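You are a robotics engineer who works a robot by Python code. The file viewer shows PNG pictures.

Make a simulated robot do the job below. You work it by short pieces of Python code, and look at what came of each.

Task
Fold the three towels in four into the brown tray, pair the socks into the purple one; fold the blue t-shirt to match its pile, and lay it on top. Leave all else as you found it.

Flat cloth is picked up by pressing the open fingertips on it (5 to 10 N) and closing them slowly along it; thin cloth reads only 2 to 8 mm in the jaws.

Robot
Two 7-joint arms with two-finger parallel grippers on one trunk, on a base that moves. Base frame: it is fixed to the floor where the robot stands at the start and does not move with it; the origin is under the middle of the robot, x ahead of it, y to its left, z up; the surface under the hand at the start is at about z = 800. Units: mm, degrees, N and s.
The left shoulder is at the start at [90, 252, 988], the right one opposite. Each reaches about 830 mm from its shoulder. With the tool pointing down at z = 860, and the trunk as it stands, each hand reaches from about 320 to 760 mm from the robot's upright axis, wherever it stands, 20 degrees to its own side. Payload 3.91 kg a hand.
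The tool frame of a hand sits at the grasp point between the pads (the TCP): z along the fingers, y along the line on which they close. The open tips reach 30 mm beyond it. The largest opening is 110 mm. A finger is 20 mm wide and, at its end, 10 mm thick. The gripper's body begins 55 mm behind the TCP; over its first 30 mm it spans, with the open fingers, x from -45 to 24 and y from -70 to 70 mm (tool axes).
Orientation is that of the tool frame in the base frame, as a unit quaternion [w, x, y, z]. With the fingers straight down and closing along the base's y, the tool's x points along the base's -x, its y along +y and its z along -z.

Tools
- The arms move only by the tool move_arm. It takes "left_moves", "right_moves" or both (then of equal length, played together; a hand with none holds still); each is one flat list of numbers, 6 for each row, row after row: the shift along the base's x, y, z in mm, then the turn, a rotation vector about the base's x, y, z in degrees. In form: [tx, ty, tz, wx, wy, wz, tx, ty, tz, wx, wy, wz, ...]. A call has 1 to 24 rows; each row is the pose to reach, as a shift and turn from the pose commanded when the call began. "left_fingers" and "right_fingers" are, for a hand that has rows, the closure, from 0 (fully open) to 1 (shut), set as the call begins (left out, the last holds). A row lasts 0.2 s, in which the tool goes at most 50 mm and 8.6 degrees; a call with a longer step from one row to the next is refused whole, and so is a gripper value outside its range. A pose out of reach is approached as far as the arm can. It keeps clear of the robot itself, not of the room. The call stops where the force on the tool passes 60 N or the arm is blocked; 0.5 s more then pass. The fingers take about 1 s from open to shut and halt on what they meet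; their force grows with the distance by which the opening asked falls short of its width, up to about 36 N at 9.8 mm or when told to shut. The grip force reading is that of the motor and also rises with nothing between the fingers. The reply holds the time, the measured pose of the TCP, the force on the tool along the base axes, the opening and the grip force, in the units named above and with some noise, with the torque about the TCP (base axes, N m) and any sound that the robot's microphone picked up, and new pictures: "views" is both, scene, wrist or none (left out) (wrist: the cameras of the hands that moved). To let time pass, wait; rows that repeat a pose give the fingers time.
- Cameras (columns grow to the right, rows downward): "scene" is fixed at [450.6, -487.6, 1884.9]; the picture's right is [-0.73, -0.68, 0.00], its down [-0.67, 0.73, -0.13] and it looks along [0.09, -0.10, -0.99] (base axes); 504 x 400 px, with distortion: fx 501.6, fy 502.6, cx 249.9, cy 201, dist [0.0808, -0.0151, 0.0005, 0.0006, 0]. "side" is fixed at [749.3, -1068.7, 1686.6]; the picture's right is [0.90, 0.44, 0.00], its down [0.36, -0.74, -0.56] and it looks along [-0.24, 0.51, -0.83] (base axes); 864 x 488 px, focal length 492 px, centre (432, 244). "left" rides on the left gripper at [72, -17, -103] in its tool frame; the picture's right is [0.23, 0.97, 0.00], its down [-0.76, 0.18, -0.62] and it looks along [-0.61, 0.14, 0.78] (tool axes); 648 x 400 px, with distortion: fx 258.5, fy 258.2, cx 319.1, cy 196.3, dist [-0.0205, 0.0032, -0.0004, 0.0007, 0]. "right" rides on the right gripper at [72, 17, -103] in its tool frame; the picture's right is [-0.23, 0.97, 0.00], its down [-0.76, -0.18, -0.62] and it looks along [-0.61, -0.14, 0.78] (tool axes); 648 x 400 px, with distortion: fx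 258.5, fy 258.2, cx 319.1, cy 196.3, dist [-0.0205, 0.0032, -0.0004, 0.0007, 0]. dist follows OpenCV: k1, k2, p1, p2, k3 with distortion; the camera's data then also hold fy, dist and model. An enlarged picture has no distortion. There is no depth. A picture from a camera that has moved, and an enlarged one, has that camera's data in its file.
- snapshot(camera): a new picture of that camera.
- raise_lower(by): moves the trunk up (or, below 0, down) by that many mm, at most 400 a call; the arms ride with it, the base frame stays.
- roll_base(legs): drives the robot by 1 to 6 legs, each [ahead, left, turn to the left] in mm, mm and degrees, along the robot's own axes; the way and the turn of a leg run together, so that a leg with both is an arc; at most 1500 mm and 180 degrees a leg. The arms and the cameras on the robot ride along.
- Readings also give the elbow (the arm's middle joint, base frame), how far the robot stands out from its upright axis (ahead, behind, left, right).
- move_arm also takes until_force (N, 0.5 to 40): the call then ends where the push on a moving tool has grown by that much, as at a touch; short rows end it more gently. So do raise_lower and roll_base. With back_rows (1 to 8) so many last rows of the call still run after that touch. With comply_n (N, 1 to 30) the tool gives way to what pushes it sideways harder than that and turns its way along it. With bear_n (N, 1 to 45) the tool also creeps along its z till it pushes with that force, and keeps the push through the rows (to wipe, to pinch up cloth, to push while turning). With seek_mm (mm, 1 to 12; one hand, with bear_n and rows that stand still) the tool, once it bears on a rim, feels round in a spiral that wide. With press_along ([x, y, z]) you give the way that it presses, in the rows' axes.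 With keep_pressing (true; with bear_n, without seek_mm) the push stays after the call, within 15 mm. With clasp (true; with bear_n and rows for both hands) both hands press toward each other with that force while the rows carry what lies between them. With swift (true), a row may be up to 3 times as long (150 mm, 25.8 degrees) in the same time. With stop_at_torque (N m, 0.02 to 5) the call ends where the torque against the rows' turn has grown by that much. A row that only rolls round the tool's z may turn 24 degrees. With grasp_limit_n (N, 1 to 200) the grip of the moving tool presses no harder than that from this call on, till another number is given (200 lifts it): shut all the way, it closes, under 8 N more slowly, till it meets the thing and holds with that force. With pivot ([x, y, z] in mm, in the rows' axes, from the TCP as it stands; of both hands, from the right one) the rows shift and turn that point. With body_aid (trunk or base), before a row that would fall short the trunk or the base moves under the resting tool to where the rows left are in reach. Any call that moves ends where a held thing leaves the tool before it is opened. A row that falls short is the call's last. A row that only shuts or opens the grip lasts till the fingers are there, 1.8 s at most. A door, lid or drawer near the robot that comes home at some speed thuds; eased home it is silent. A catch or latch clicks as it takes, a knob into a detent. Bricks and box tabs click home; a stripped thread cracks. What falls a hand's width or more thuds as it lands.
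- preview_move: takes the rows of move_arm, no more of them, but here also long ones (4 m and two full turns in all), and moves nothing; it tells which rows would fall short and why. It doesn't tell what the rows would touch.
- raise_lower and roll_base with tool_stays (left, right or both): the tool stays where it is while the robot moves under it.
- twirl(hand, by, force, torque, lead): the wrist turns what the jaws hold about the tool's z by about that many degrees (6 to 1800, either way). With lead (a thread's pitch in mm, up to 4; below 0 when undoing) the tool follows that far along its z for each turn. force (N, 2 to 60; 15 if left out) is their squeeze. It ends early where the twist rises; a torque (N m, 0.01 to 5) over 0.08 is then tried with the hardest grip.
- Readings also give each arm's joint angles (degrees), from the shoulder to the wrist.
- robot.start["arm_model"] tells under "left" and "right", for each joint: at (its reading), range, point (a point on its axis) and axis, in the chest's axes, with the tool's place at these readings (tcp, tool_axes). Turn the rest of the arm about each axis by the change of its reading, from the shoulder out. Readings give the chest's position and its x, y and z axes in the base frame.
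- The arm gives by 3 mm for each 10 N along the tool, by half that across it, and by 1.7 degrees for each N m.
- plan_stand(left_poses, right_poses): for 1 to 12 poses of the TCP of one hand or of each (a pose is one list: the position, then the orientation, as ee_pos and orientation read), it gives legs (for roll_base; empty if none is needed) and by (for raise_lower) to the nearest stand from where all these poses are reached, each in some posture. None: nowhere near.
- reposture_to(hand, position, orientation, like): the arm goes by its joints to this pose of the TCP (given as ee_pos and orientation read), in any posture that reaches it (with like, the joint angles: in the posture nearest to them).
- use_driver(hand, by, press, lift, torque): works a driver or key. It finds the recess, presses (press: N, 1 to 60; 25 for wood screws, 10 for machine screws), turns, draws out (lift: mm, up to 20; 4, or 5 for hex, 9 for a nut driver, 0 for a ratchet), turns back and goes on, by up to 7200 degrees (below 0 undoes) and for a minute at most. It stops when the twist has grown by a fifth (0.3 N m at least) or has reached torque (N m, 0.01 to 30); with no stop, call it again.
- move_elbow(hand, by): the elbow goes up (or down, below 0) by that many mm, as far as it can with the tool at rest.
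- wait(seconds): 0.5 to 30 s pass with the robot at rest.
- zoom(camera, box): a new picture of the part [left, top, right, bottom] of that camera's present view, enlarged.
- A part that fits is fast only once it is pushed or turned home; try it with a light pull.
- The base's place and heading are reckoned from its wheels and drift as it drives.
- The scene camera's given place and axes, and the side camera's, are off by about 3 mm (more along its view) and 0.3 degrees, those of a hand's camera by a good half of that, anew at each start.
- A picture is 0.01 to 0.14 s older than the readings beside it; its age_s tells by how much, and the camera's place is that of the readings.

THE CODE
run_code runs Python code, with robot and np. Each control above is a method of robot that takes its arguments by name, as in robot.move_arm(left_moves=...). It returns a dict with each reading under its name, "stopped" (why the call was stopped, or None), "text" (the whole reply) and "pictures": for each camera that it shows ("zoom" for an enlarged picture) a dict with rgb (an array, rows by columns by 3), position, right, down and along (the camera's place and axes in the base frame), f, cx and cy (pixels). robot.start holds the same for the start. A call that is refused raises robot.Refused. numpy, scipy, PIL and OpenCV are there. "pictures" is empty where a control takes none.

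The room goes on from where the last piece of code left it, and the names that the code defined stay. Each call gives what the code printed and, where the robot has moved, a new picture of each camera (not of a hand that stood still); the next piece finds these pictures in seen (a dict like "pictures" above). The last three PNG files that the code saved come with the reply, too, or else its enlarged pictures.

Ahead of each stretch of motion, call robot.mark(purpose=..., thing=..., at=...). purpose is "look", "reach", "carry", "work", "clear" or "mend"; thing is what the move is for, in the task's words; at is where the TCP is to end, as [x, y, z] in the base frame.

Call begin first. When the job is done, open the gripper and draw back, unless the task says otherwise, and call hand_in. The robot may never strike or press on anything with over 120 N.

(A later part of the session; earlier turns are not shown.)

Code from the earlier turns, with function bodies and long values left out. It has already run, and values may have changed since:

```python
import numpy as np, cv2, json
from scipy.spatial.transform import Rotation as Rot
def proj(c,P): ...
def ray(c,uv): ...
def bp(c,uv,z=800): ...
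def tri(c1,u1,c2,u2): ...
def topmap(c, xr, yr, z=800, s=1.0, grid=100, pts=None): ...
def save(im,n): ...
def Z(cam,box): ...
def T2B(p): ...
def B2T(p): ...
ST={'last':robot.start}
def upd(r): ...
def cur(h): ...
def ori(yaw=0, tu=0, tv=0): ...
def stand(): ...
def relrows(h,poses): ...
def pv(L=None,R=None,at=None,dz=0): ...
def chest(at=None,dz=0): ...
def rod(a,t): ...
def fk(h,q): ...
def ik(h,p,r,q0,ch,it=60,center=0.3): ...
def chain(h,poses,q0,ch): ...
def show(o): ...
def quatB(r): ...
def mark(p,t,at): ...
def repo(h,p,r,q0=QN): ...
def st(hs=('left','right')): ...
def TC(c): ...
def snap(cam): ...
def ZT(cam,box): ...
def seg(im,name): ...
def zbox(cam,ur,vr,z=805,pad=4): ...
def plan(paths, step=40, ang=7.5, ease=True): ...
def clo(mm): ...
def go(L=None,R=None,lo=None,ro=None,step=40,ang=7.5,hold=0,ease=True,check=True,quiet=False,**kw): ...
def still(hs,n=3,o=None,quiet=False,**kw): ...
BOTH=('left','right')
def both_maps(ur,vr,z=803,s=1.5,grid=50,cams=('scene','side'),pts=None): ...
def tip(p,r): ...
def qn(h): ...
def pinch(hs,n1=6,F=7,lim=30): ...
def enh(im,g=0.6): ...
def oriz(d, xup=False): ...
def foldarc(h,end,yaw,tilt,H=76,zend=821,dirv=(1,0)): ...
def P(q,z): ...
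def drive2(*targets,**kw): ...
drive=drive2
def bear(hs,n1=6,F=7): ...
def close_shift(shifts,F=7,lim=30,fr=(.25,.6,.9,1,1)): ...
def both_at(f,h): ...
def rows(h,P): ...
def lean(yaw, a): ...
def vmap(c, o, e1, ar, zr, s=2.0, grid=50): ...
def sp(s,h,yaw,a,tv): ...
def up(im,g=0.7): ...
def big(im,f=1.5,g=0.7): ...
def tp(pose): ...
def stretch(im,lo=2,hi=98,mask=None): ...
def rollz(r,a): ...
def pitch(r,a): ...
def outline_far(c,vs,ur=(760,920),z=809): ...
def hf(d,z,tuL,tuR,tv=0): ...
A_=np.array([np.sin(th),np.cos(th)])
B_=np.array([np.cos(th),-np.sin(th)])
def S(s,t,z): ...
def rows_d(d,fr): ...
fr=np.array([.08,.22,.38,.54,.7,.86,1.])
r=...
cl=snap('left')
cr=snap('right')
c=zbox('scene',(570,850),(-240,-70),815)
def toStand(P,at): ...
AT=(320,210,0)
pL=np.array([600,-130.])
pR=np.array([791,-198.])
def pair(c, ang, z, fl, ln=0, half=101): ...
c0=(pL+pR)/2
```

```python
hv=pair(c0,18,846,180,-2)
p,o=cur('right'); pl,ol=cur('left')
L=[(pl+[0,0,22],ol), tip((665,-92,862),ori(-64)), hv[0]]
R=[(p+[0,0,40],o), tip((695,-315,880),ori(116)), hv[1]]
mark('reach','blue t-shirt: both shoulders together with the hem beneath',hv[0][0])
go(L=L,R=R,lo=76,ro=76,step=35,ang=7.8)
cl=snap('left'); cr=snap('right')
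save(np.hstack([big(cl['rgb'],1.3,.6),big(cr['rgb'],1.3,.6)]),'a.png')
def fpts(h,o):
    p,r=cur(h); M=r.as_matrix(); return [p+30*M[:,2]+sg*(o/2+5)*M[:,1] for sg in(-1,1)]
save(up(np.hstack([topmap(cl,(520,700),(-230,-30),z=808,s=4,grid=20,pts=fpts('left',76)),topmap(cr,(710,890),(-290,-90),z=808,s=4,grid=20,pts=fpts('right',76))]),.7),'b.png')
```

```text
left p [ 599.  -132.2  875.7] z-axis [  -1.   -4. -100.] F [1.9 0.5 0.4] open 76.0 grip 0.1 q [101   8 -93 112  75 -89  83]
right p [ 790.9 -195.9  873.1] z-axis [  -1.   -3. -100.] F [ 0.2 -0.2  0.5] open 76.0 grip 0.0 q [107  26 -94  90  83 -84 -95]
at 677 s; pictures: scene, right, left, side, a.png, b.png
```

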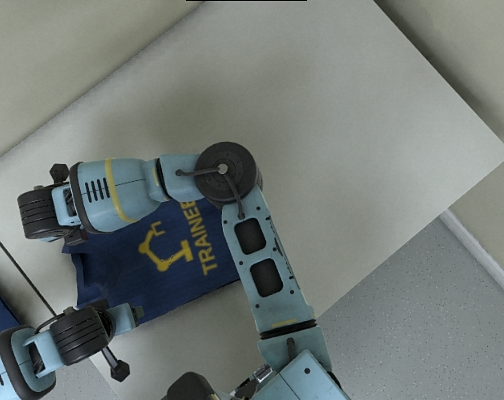

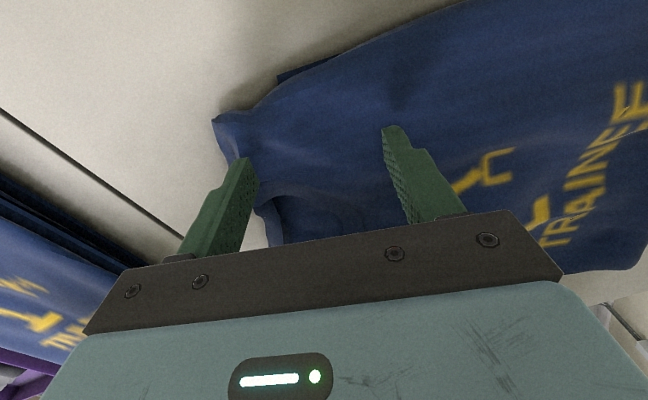

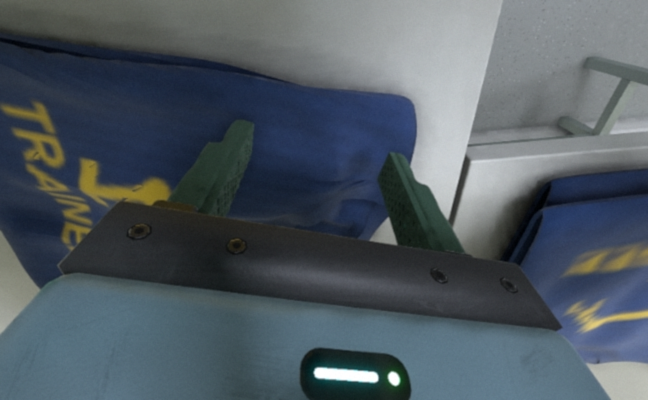

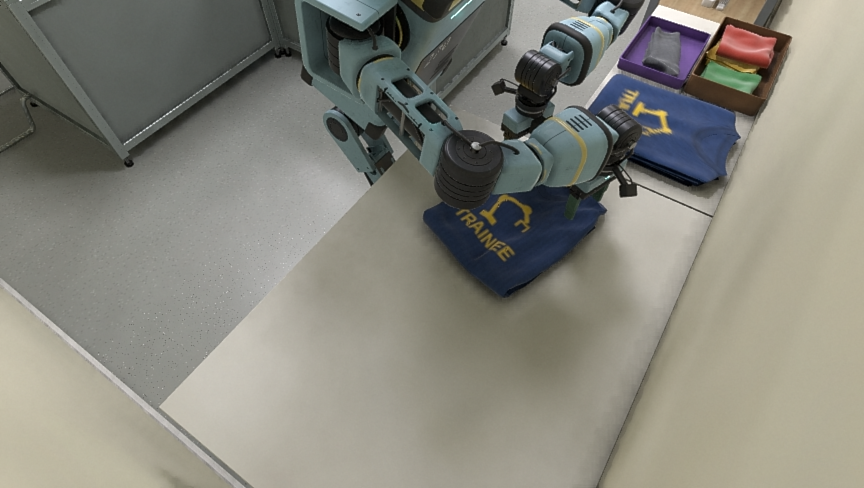

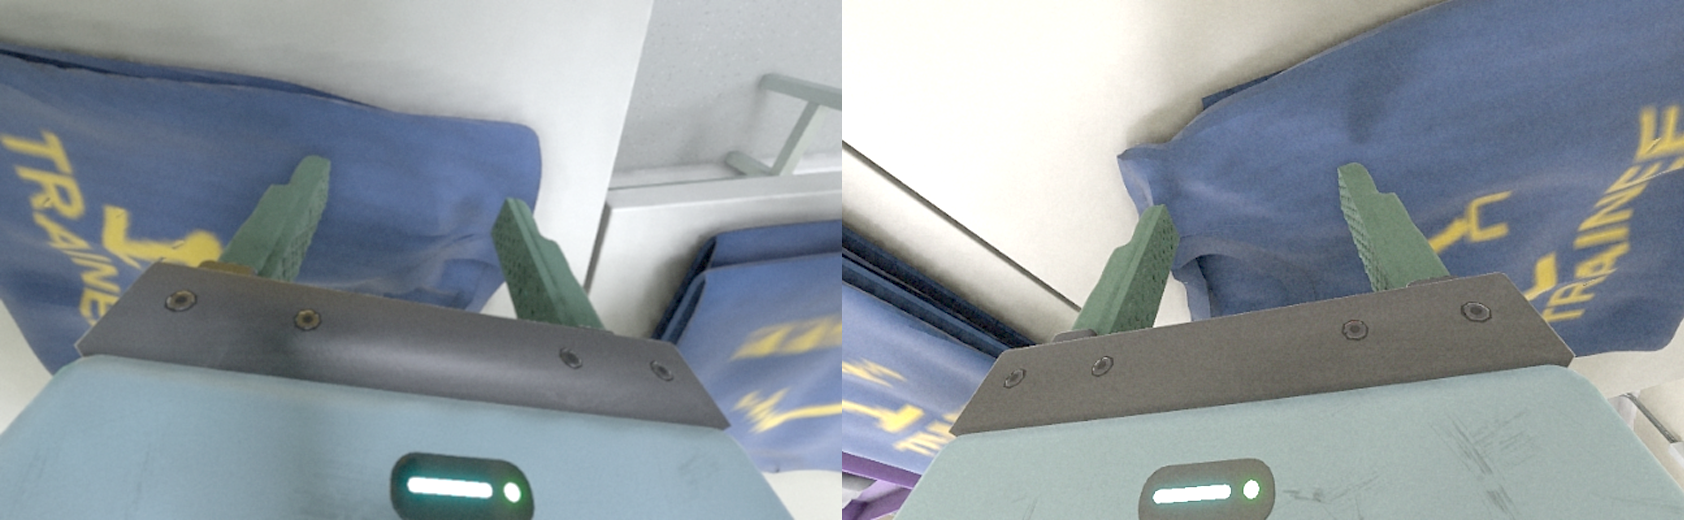

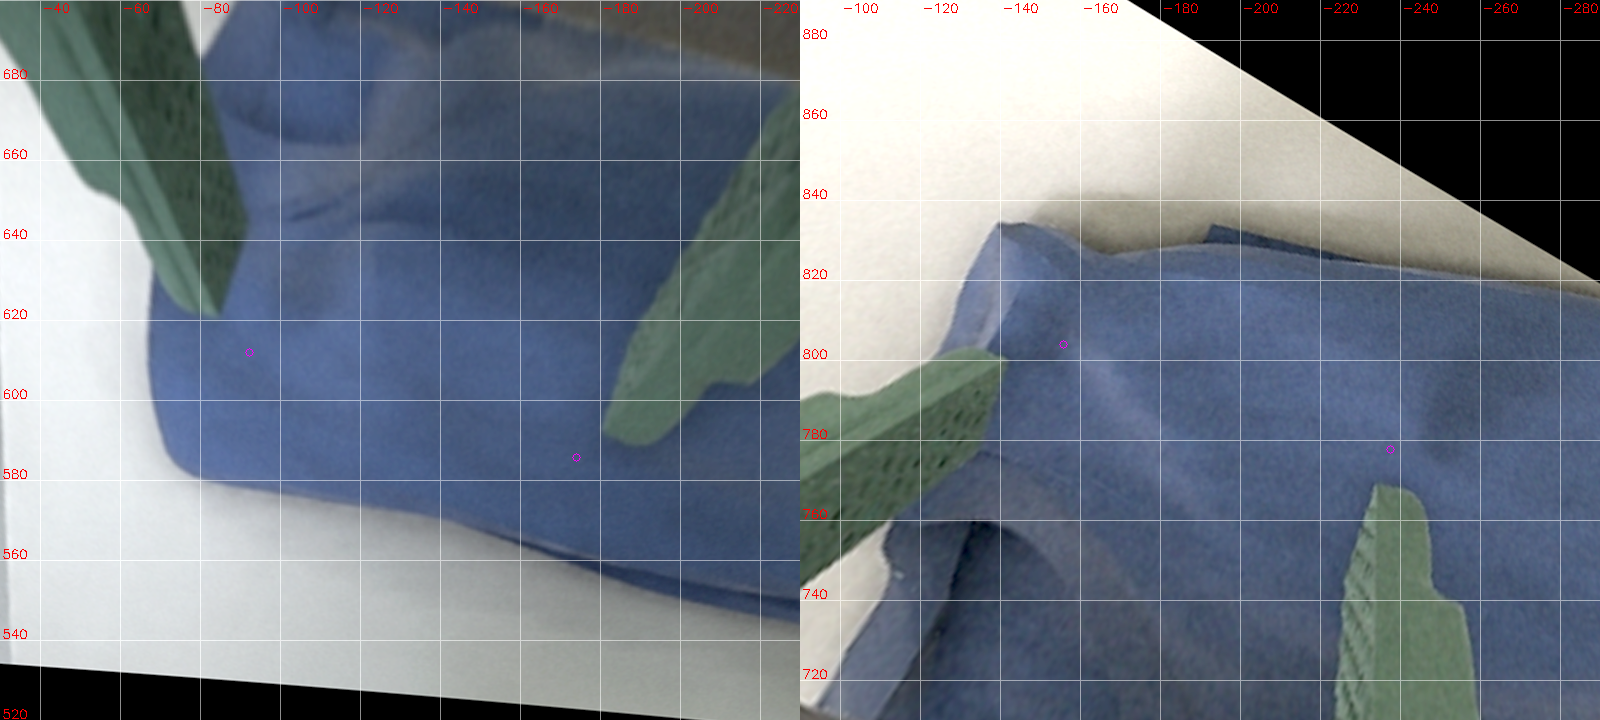

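```python
qL=pL-4*A_; qR=pR-4*A_+5*B_
oL=ori(-17,-2*A_[0],-2*A_[1]); oR=ori(164,-2*A_[0],-2*A_[1])
mark('reach','blue t-shirt: both shoulders together with the hem beneath',(*qL,836))
go(L=[tip((*qL,811),oL)],R=[tip((*qR,811),oR)],step=16)
r=bear(['left','right'],n1=4,F=8)
for h in BOTH: print(h,B2T(r[h+'_ft_torque']) if h+'_ft_torque' in r else [k for k in r if 'torq' in k])
cl=ZT('left',[150,40,500,260]); cr=ZT('right',[150,40,500,260])
save(np.hstack([up(cl['rgb'],.6),up(cr['rgb'],.6)]),'a.png')
```

```text
left p [ 599.2 -132.6  840.7] z-axis [  -1.   -4. -100.] F [1.8 0.3 1. ] open 76.0 grip 0.0 q [ 98   8 -96 109  72 -86  82]
right p [ 795.6 -202.6  841.2] z-axis [  -1.   -3. -100.] F [ 0.1 -0.1  0.7] open 76.0 grip 0.1 q [104  26 -96  88  80 -81 -98]
left p [ 599.1 -132.9  835.1] z-axis [  -1.   -4. -100.] F [1.9 1.8 7.8] open 75.6 grip 0.1 q [ 98   8 -96 109  71 -85  82]
right p [ 795.  -202.1  834.1] z-axis [  -1.   -4. -100.] F [ 0.3 -0.6  7.1] open 76.4 grip 0.1 q [104  26 -96  87  80 -81 -98]
left ['left_wrist_torque', 'right_wrist_torque']
right ['left_wrist_torque', 'right_wrist_torque']
at 680 s; pictures: scene, right, left, side, a.png
```

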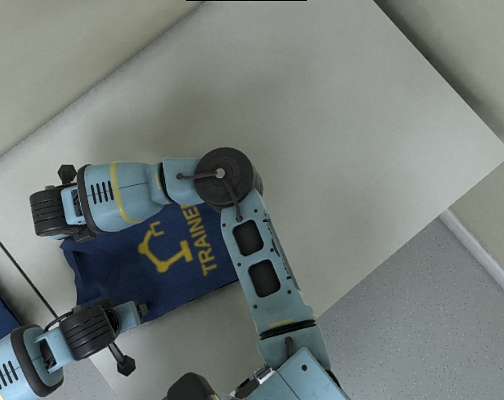

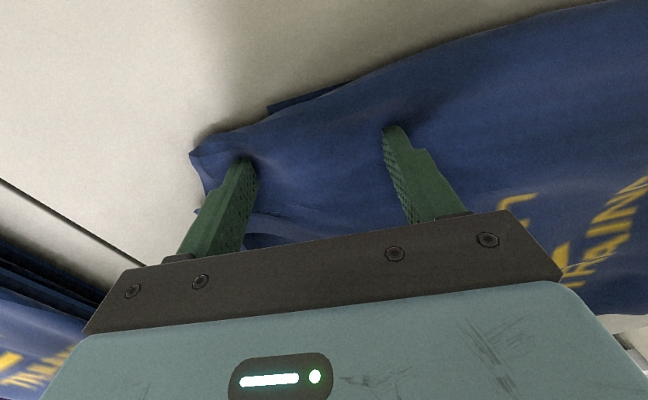

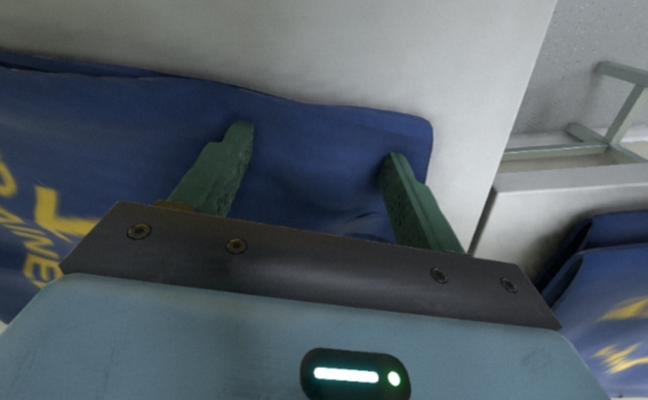

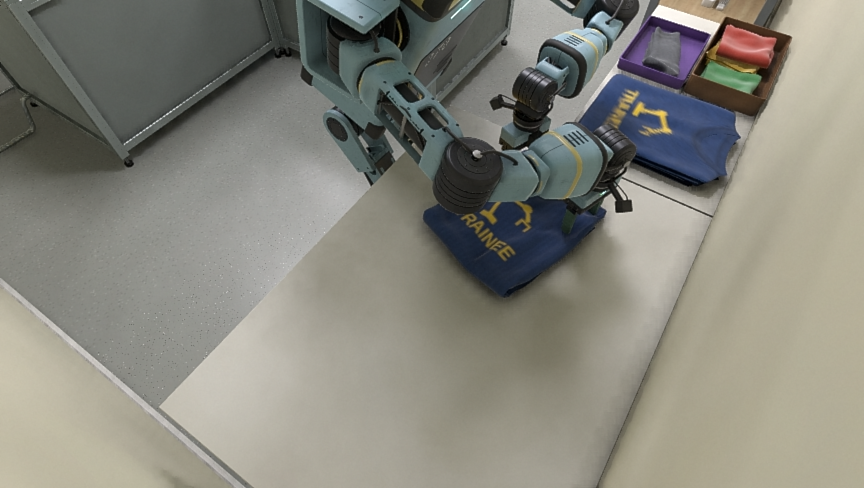

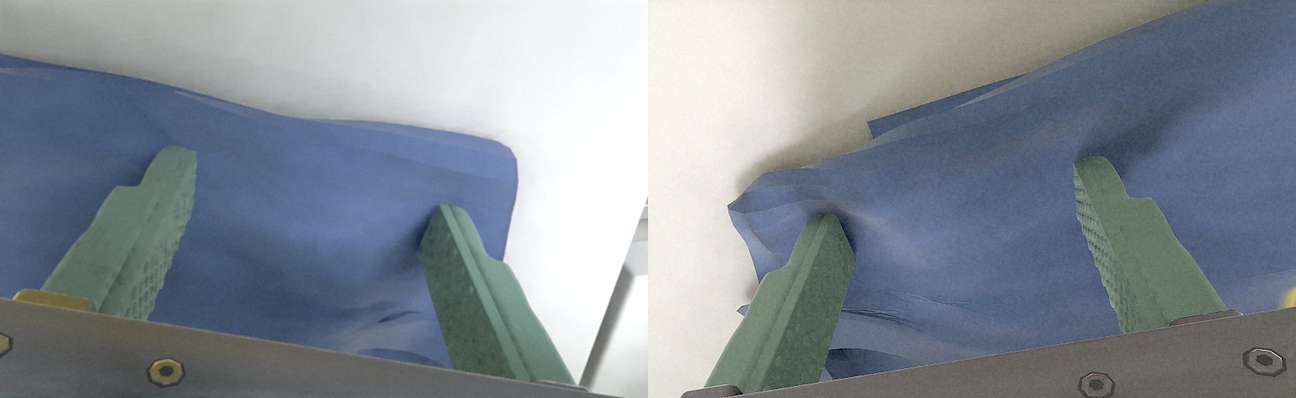

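```python
r=ST['last']
for h in BOTH:
    T=B2T(np.array(r[h+'_wrist_torque'])*1000); F=B2T(r[h+'_ft_force'])
    print(h,'T(Nmm)',T,'about b',T[:2]@B_,'F',F,'Fa',F[:2]@A_)
print(r['text'])
```

```text
left T(Nmm) [-203.7  234.5  -10. ] about b -263.3797127866005 F [1.9 1.8 7.8] Fa 2.242515590936335
right T(Nmm) [-186.1  105.7  -10. ] about b -208.85094206859753 F [ 0.3 -0.6  7.1] Fa -0.4607760706305096
time: 680.4
left_ee_pos: [575.5, -213.0, 835.1]
left_orientation: [-0.002, 0.218, 0.976, -0.02]
left_ft_force: [2.1, 1.5, 7.8]
left_mean force: [2.02, 1.13, 6.71]
left_wrist_torque: [-0.17, 0.26, -0.01]
left_opening: 75.6
left_grasp_force: 0.1
left_joint angles: [97.5, 8.1, -96.5, 108.9, 70.6, -85.1, 81.8]
left_elbow: [642.2, 95.0, 1048.1]
right_ee_pos: [760.2, -308.1, 834.1]
right_orientation: [0.019, 0.978, -0.207, -0.002]
right_ft_force: [0.2, -0.6, 7.1]
right_mean force: [0.17, -0.6, 7.33]
right_wrist_torque: [-0.17, 0.13, -0.01]
right_opening: 76.4
right_grasp_force: 0.1
right_joint angles: [103.8, 25.7, -95.8, 86.7, 79.7, -80.9, -98.2]
right_elbow: [578.0, -540.0, 1087.9]
left joints allow a turn about the tool's z of: [260.0, -110.0]
right joints allow a turn about the tool's z of: [290.0, -70.0]
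trunk travel left (down, up): [-415.0, 99.0]
robot x, y, heading: [243.0, -143.4, -4.6]
stands out: [620.0, 280.0, 330.0, 440.0]
chest position: [284.7, -144.7, 1161.3]
chest axes: [[0.9019, -0.0743, -0.4255], [0.082, 0.9966, -0.0003], [0.4241, -0.0346, 0.9049]]
at 680 s; pictures: none, as the robot has not moved
```

```python
mark('reach','blue t-shirt: pinch shoulders and hem together',(*(qL-30*A_),835))
r=close_shift({'left':-30*A_,'right':-30*A_},F=8,lim=30,fr=(.15,.42,.7,.92,1,1))
cl=ZT('left',[150,40,500,260]); cr=ZT('right',[150,40,500,260])
save(np.hstack([up(cl['rgb'],.6),up(cr['rgb'],.6)]),'a.png')
c=zbox('side',(700,870),(-300,-120),815); save(up(c['rgb'],.6),'b.png')
```

```text
None
left p [ 590.6 -161.8  837.3] z-axis [  -1.   -4. -100.] F [ 2.8 -0.1 11.5] open 12.2 grip 22.8 q [ 97   3 -96 106  71 -86  84]
right p [ 786.3 -229.7  835.6] z-axis [  -0.   -3. -100.] F [-0.5  2.2  7.9] open 12.2 grip 14.8 q [104  31 -96  92  79 -80 -98]
at 683 s; pictures: scene, right, left, side, a.png, b.png
```

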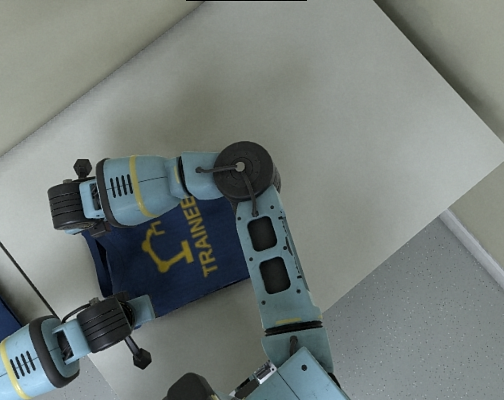

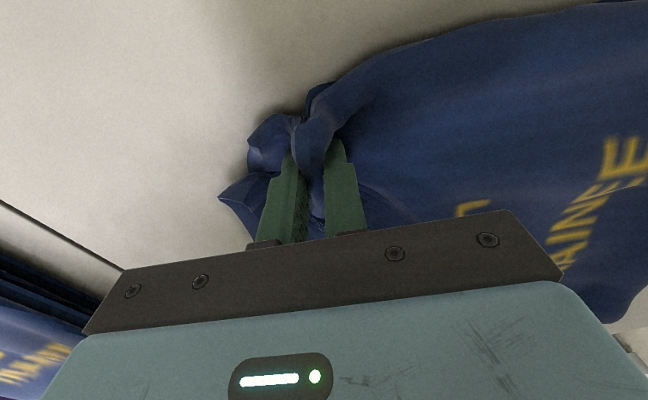

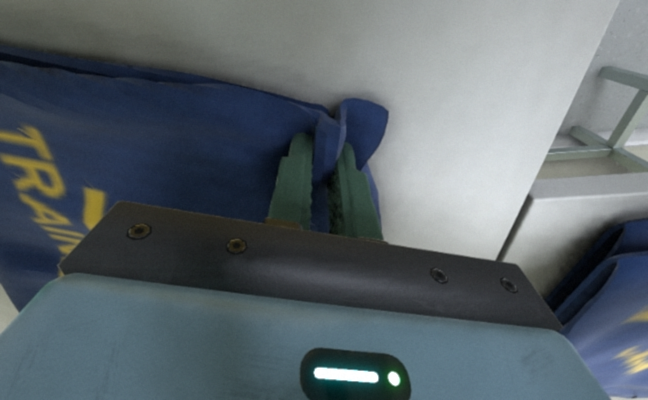

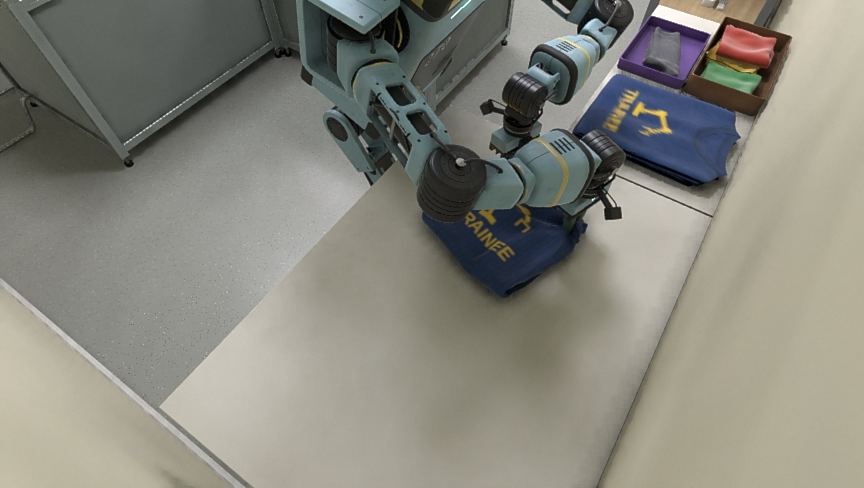

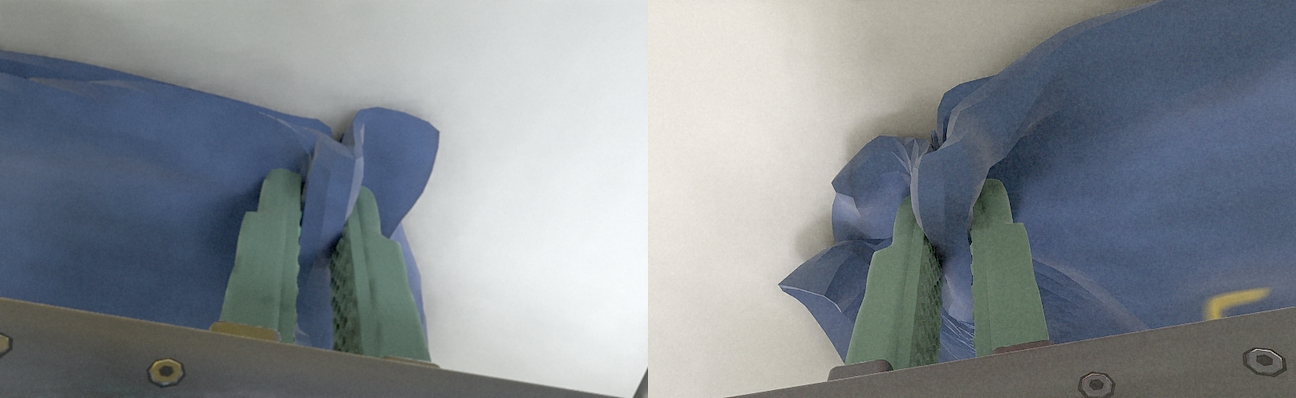

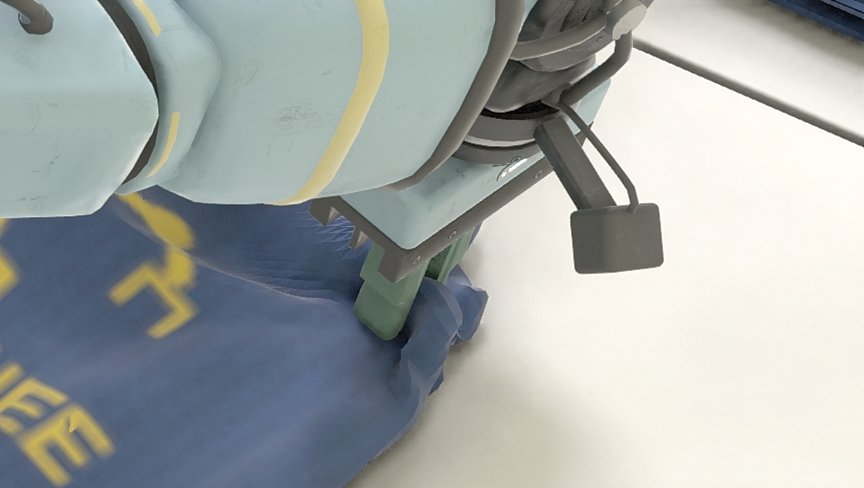

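```python
cG=(tp(cur('left'))[:2]+tp(cur('right'))[:2])/2; d=tp(cur('right'))-tp(cur('left')); HALF=np.linalg.norm(d[:2])/2; ANG=np.degrees(np.arctan2(-d[1],d[0])); print(cG,HALF,ANG)
def pair2(c,ang,z,ln=0,half=None):
    half=HALF if half is None else half
    t=np.radians(ang); a=np.array([np.sin(t),np.cos(t)]); b=np.array([np.cos(t),-np.sin(t)])
    return [tip((*(np.array(c)+sg*half*b),z),ori(y,ln*a[0],ln*a[1])) for sg,y in((-1,-ang+2),(1,-ang+183))]
def gop(seq,**kw): return go(L=[s[0] for s in seq],R=[s[1] for s in seq],**kw)
mark('carry','blue t-shirt: lift it off the table',(600,-170,980))
gop([pair2(cG,ANG,818,-2),pair2(cG-8*A_,ANG,870,-1),pair2(cG-22*A_,ANG,950,0)],lo=0,ro=0,step=22,grasp_limit_n=200)
cl=snap('left'); cr=snap('right')
save(np.hstack([big(cl['rgb'],1.3,.6),big(cr['rgb'],1.3,.6)]),'a.png')
c=zbox('side',(520,900),(-450,-0),870); save(up(c['rgb'],.6),'b.png')
```

```text
[ 688.3 -196.5] 103.58178972286139 19.041295750369184
left p [ 583.8 -183.5  975.4] z-axis [  -0.    0. -100.] F [ 1.7  0.5 -0.1] open 10.3 grip 21.7 q [108  -3 -83 106  86 -99  89]
right p [ 779.4 -253.   976. ] z-axis [  -1.   -0. -100.] F [ 0.2 -0.1 -0.6] open 10.6 grip 26.4 q [115  38 -88 100  90 -93 -99]
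at 685 s; pictures: scene, right, left, side, a.png, b.png
```

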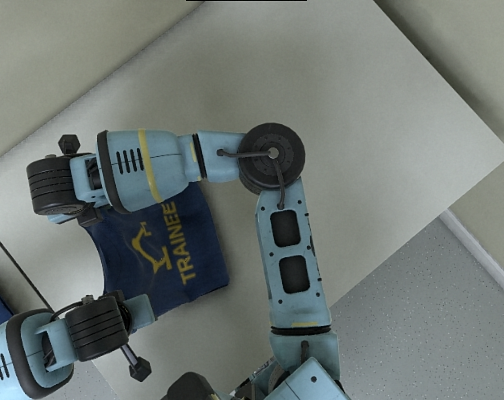

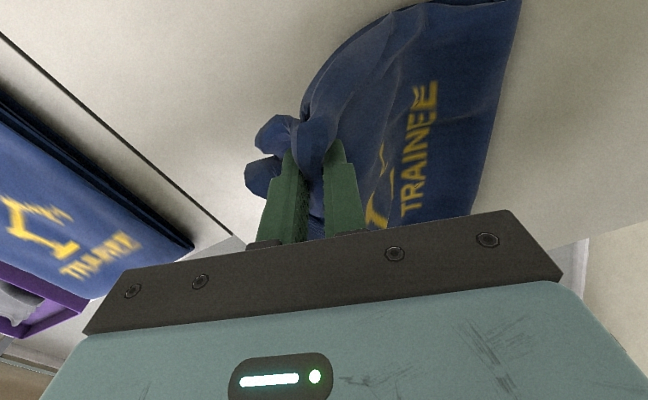

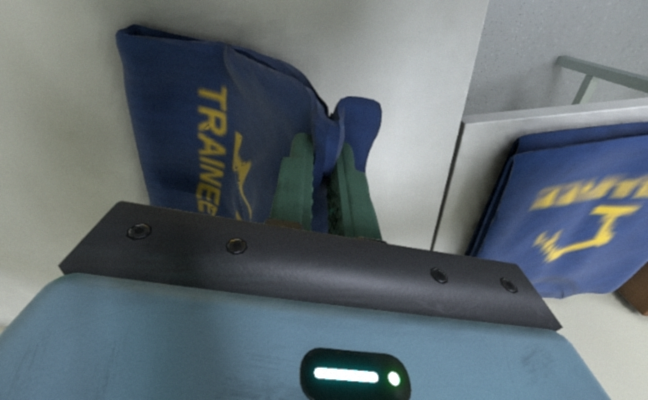

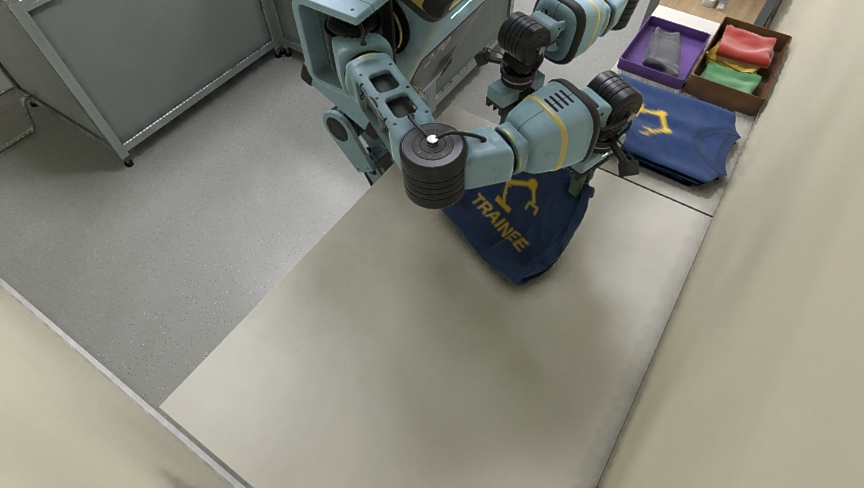

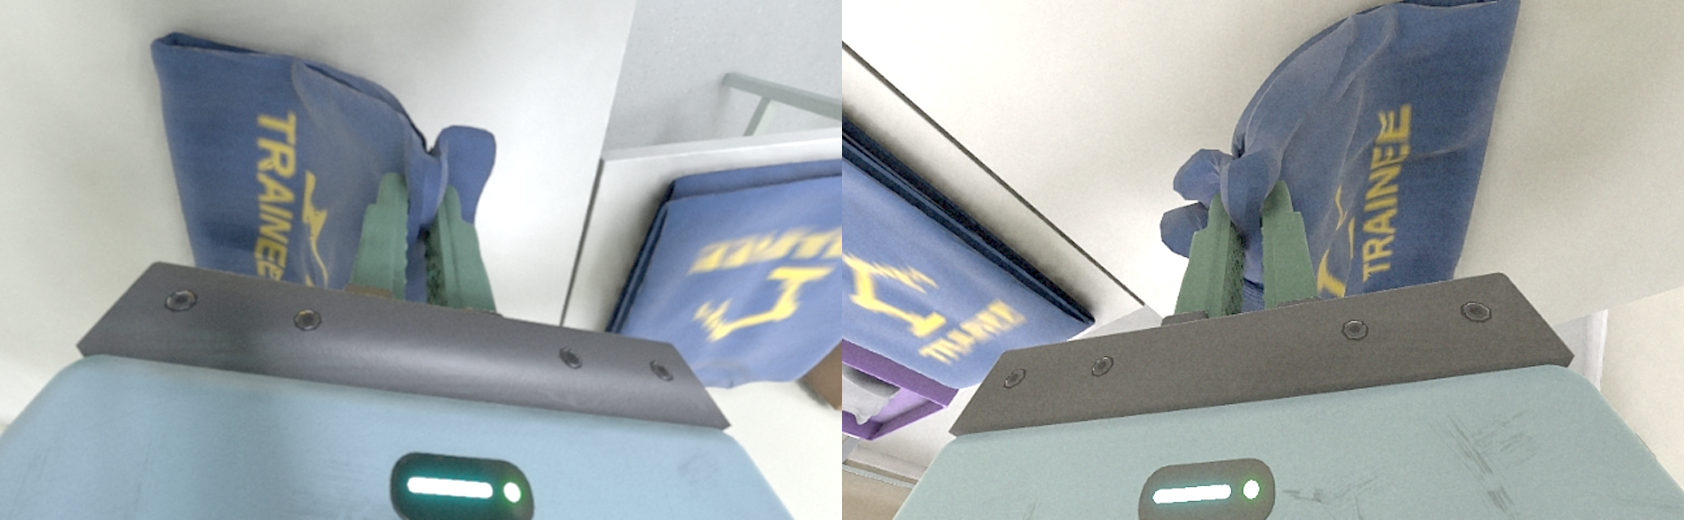

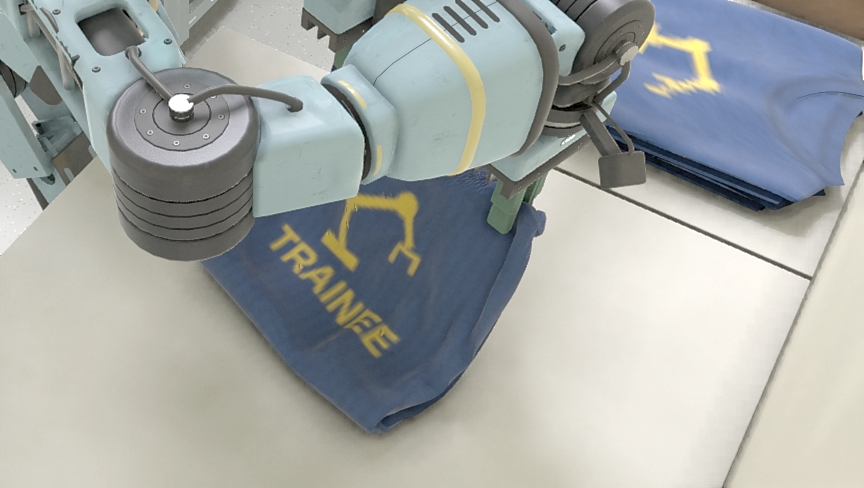

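```python
mark('carry','blue t-shirt: turn it toward the pile',(625,-35,1140))
gop([pair2(cG-42*A_,ANG+2,1050,2),pair2((655,-205),42,1095,5),pair2((635,-160),70,1112,8),pair2((625,-135),93.2,1115,10)],step=30,ang=5.5)
cl=snap('left'); cr=snap('right')
save(np.hstack([big(cl['rgb'],1.3,.6),big(cr['rgb'],1.3,.6)]),'a.png')
c=zbox('side',(520,760),(-300,30),1000); save(up(c['rgb'],.6),'b.png')
print(ST['last']['text'])
```

```text
left p [ 626.3  -31.5 1144.5] z-axis [ 18.  -1. -98.] F [ 1.4  0.3 -0.2] open 8.7 grip 31.6 q [ 135   24  -76  118  106 -100    3]
right p [ 614.8 -238.1 1143.2] z-axis [ 17.  -1. -99.] F [ 0.6 -0.1 -0.5] open 10.3 grip 25.3 q [141  41 -81 130 112 -98   4]
time: 689.4
left_ee_pos: [616.2, -116.2, 1144.5]
left_orientation: [0.07, 0.757, 0.648, 0.056]
left_ft_force: [1.4, 0.1, -0.2]
left_wrist_torque: [-0.07, 0.23, 0.07]
left_opening: 8.7
left_grasp_force: 31.6
left_joint angles: [134.8, 24.0, -76.3, 118.4, 106.1, -100.0, 2.9]
left_elbow: [627.1, 189.0, 1266.8]
right_ee_pos: [576.8, -319.3, 1143.2]
right_orientation: [0.052, -0.653, 0.752, -0.068]
right_ft_force: [0.6, -0.2, -0.5]
right_wrist_torque: [0.05, 0.07, 0.12]
right_opening: 10.3
right_grasp_force: 25.3
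right_joint angles: [141.3, 41.3, -80.6, 129.7, 112.4, -98.4, 4.2]
right_elbow: [506.0, -613.9, 1277.1]
left joints allow a turn about the tool's z of: [170.0, -180.0]
right joints allow a turn about the tool's z of: [170.0, -180.0]
trunk travel left (down, up): [-415.0, 99.0]
robot x, y, heading: [242.9, -143.4, -4.6]
stands out: [420.0, 280.0, 420.0, 520.0]
chest position: [285.3, -145.3, 1162.5]
chest axes: [[0.9024, -0.0742, -0.4244], [0.082, 0.9966, 0.0], [0.423, -0.0348, 0.9055]]
at 690 s; pictures: scene, right, left, side, a.png, b.png
```

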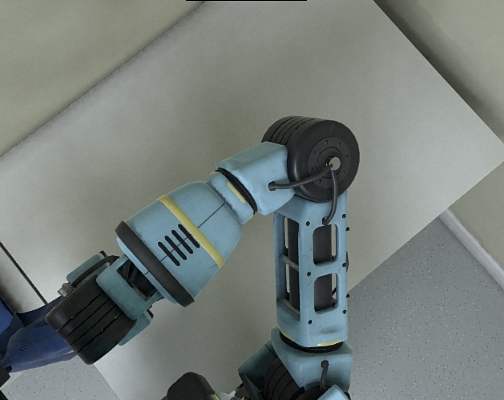

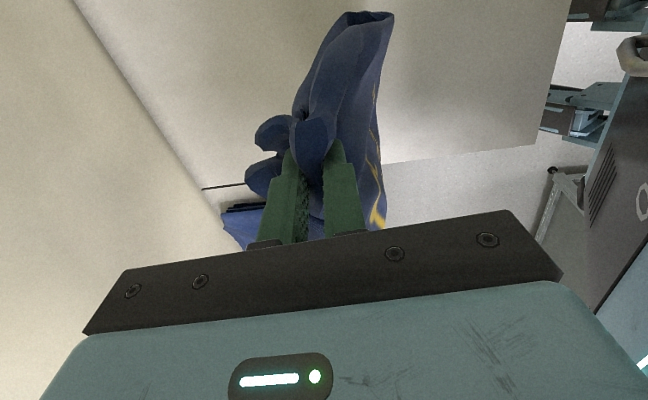

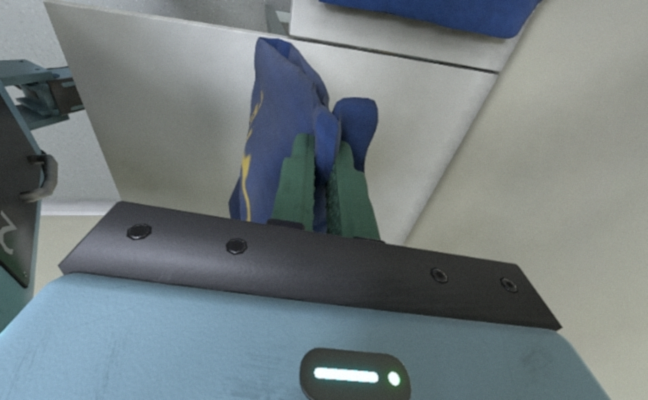

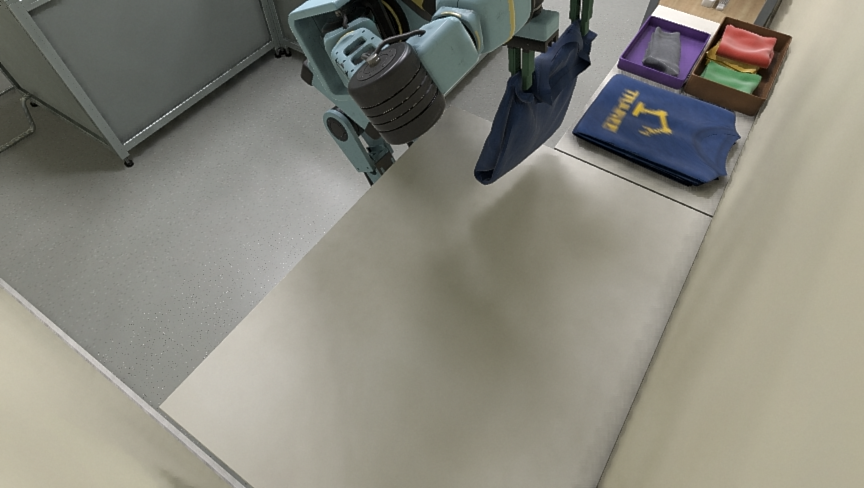

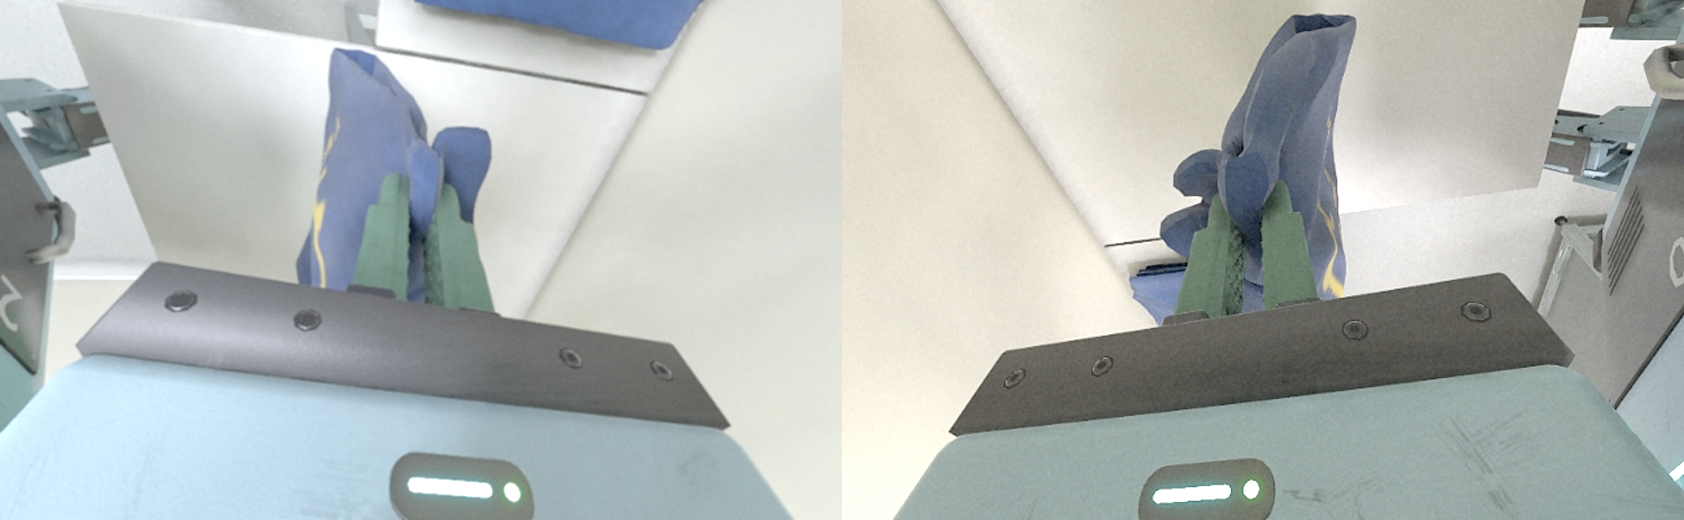

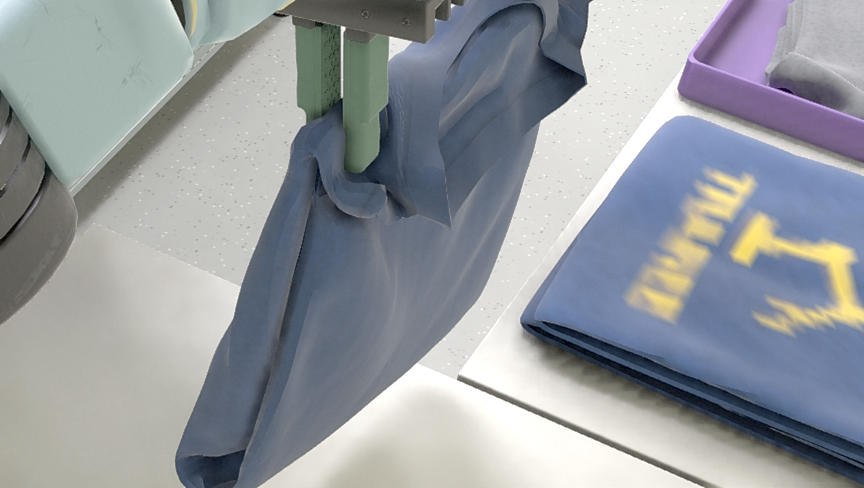

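```python
cs=zbox('side',(630,1050),(-30,330),833)
m1=topmap(cs,(630,1050),(-30,340),z=834,s=2,grid=50)
cl=snap('left'); m2=topmap(cl,(630,1050),(-30,340),z=830,s=2,grid=50)
save(up(np.hstack([m1,m2]),.7),'a.png')
c=zbox('side',(520,760),(-330,30),940)
pr=tp(cur('right'))
v1=vmap(snap('side'),(0,-238-28-28),(1,0),(500,760),(800,1180),s=2,grid=20)
v2=vmap(snap('right'),(0,-238-28),(1,0),(500,760),(800,1180),s=2,grid=20)
v3=vmap(snap('left'),(0,-31+28),(1,0),(500,760),(800,1180),s=2,grid=20)
save(up(np.hstack([v1,v2,v3]),.7),'b.png')
```

```text
at 690 s; pictures: a.png, b.png
```

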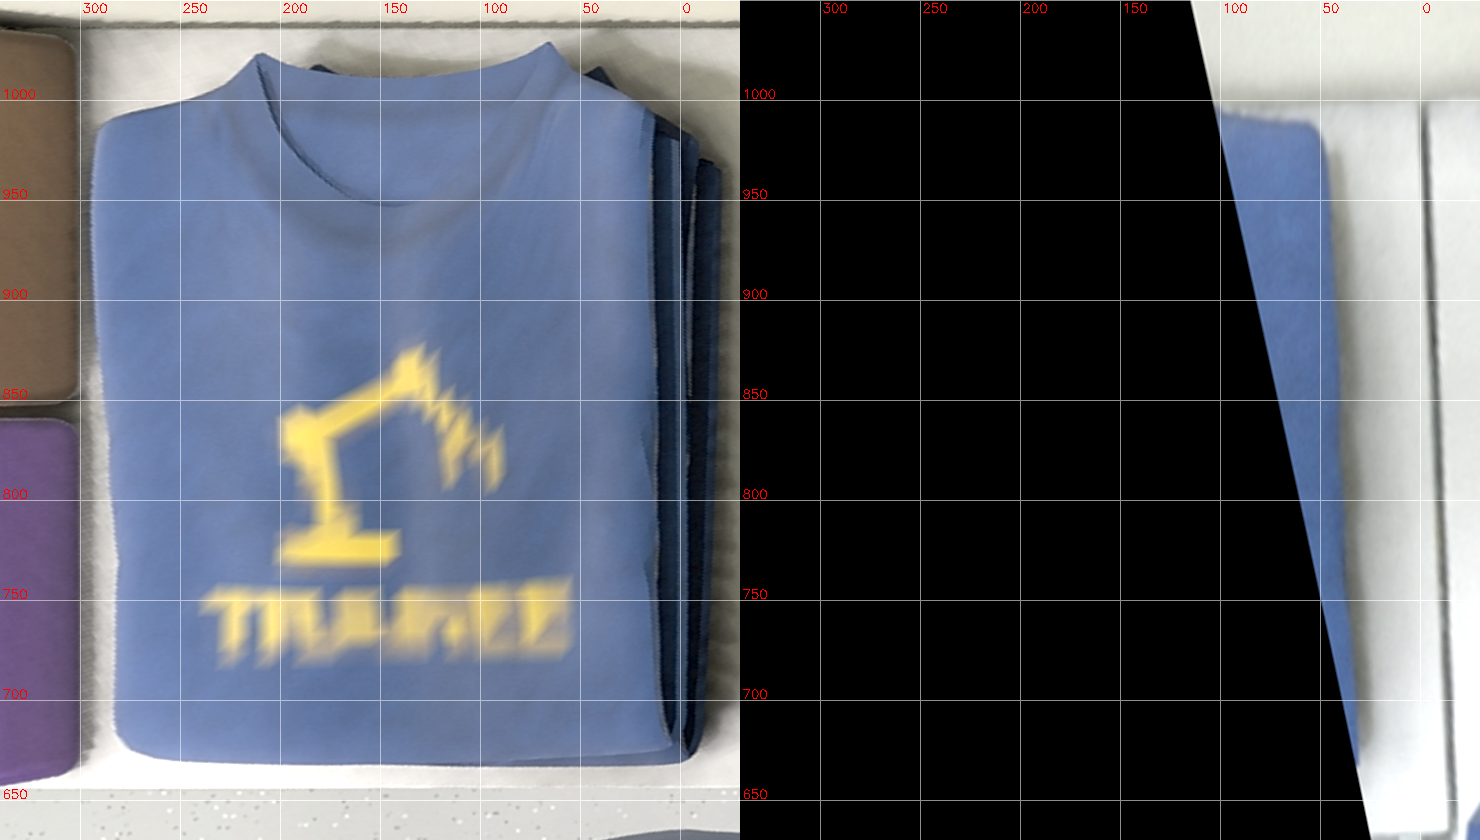

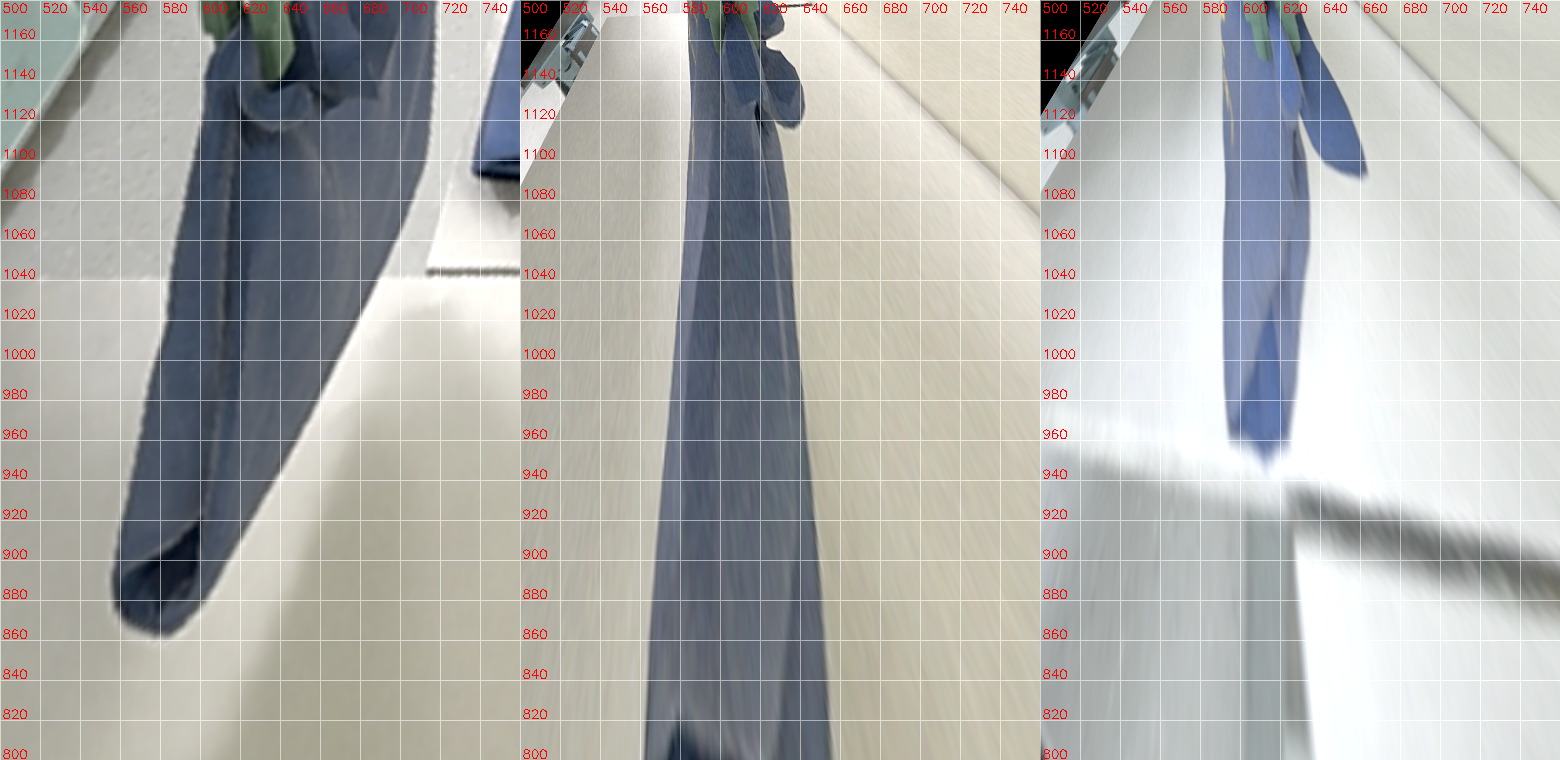

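```python
mark('carry','blue t-shirt: take it to its pile',(685,282,1144))
drive((262,185,3.2),(320,204,3.2))
st()
cl=snap('left'); cr=snap('right')
save(np.hstack([big(cl['rgb'],1.3,.6),big(cr['rgb'],1.3,.6)]),'a.png')
m1=topmap(cl,(600,1060),(-40,400),z=830,s=1.7,grid=50); m2=topmap(cr,(600,1060),(-40,400),z=830,s=1.7,grid=50)
save(up(np.hstack([m1,m2]),.7),'b.png')
c=zbox('side',(600,800),(-50,350),960); save(up(c['rgb'],.6),'c.png')
```

```text
drive [[ 18. 294.   0.]
 [ 59.  16.   0.]] None -> stand [317.6 199.8   3.2]
left p [ 682.8  275.6 1144.7] z-axis [ 18.  -1. -98.] F [1.4 0.3 0. ] open 8.7 grip 32.3 q [ 135   24  -76  118  106 -100    3]
right p [ 671.4   68.5 1144. ] z-axis [ 17.  -1. -98.] F [ 0.1 -0.1 -0.5] open 10.3 grip 25.9 q [141  41 -80 130 113 -98   4]
at 695 s; pictures: scene, right, left, side, a.png, b.png, c.png
```

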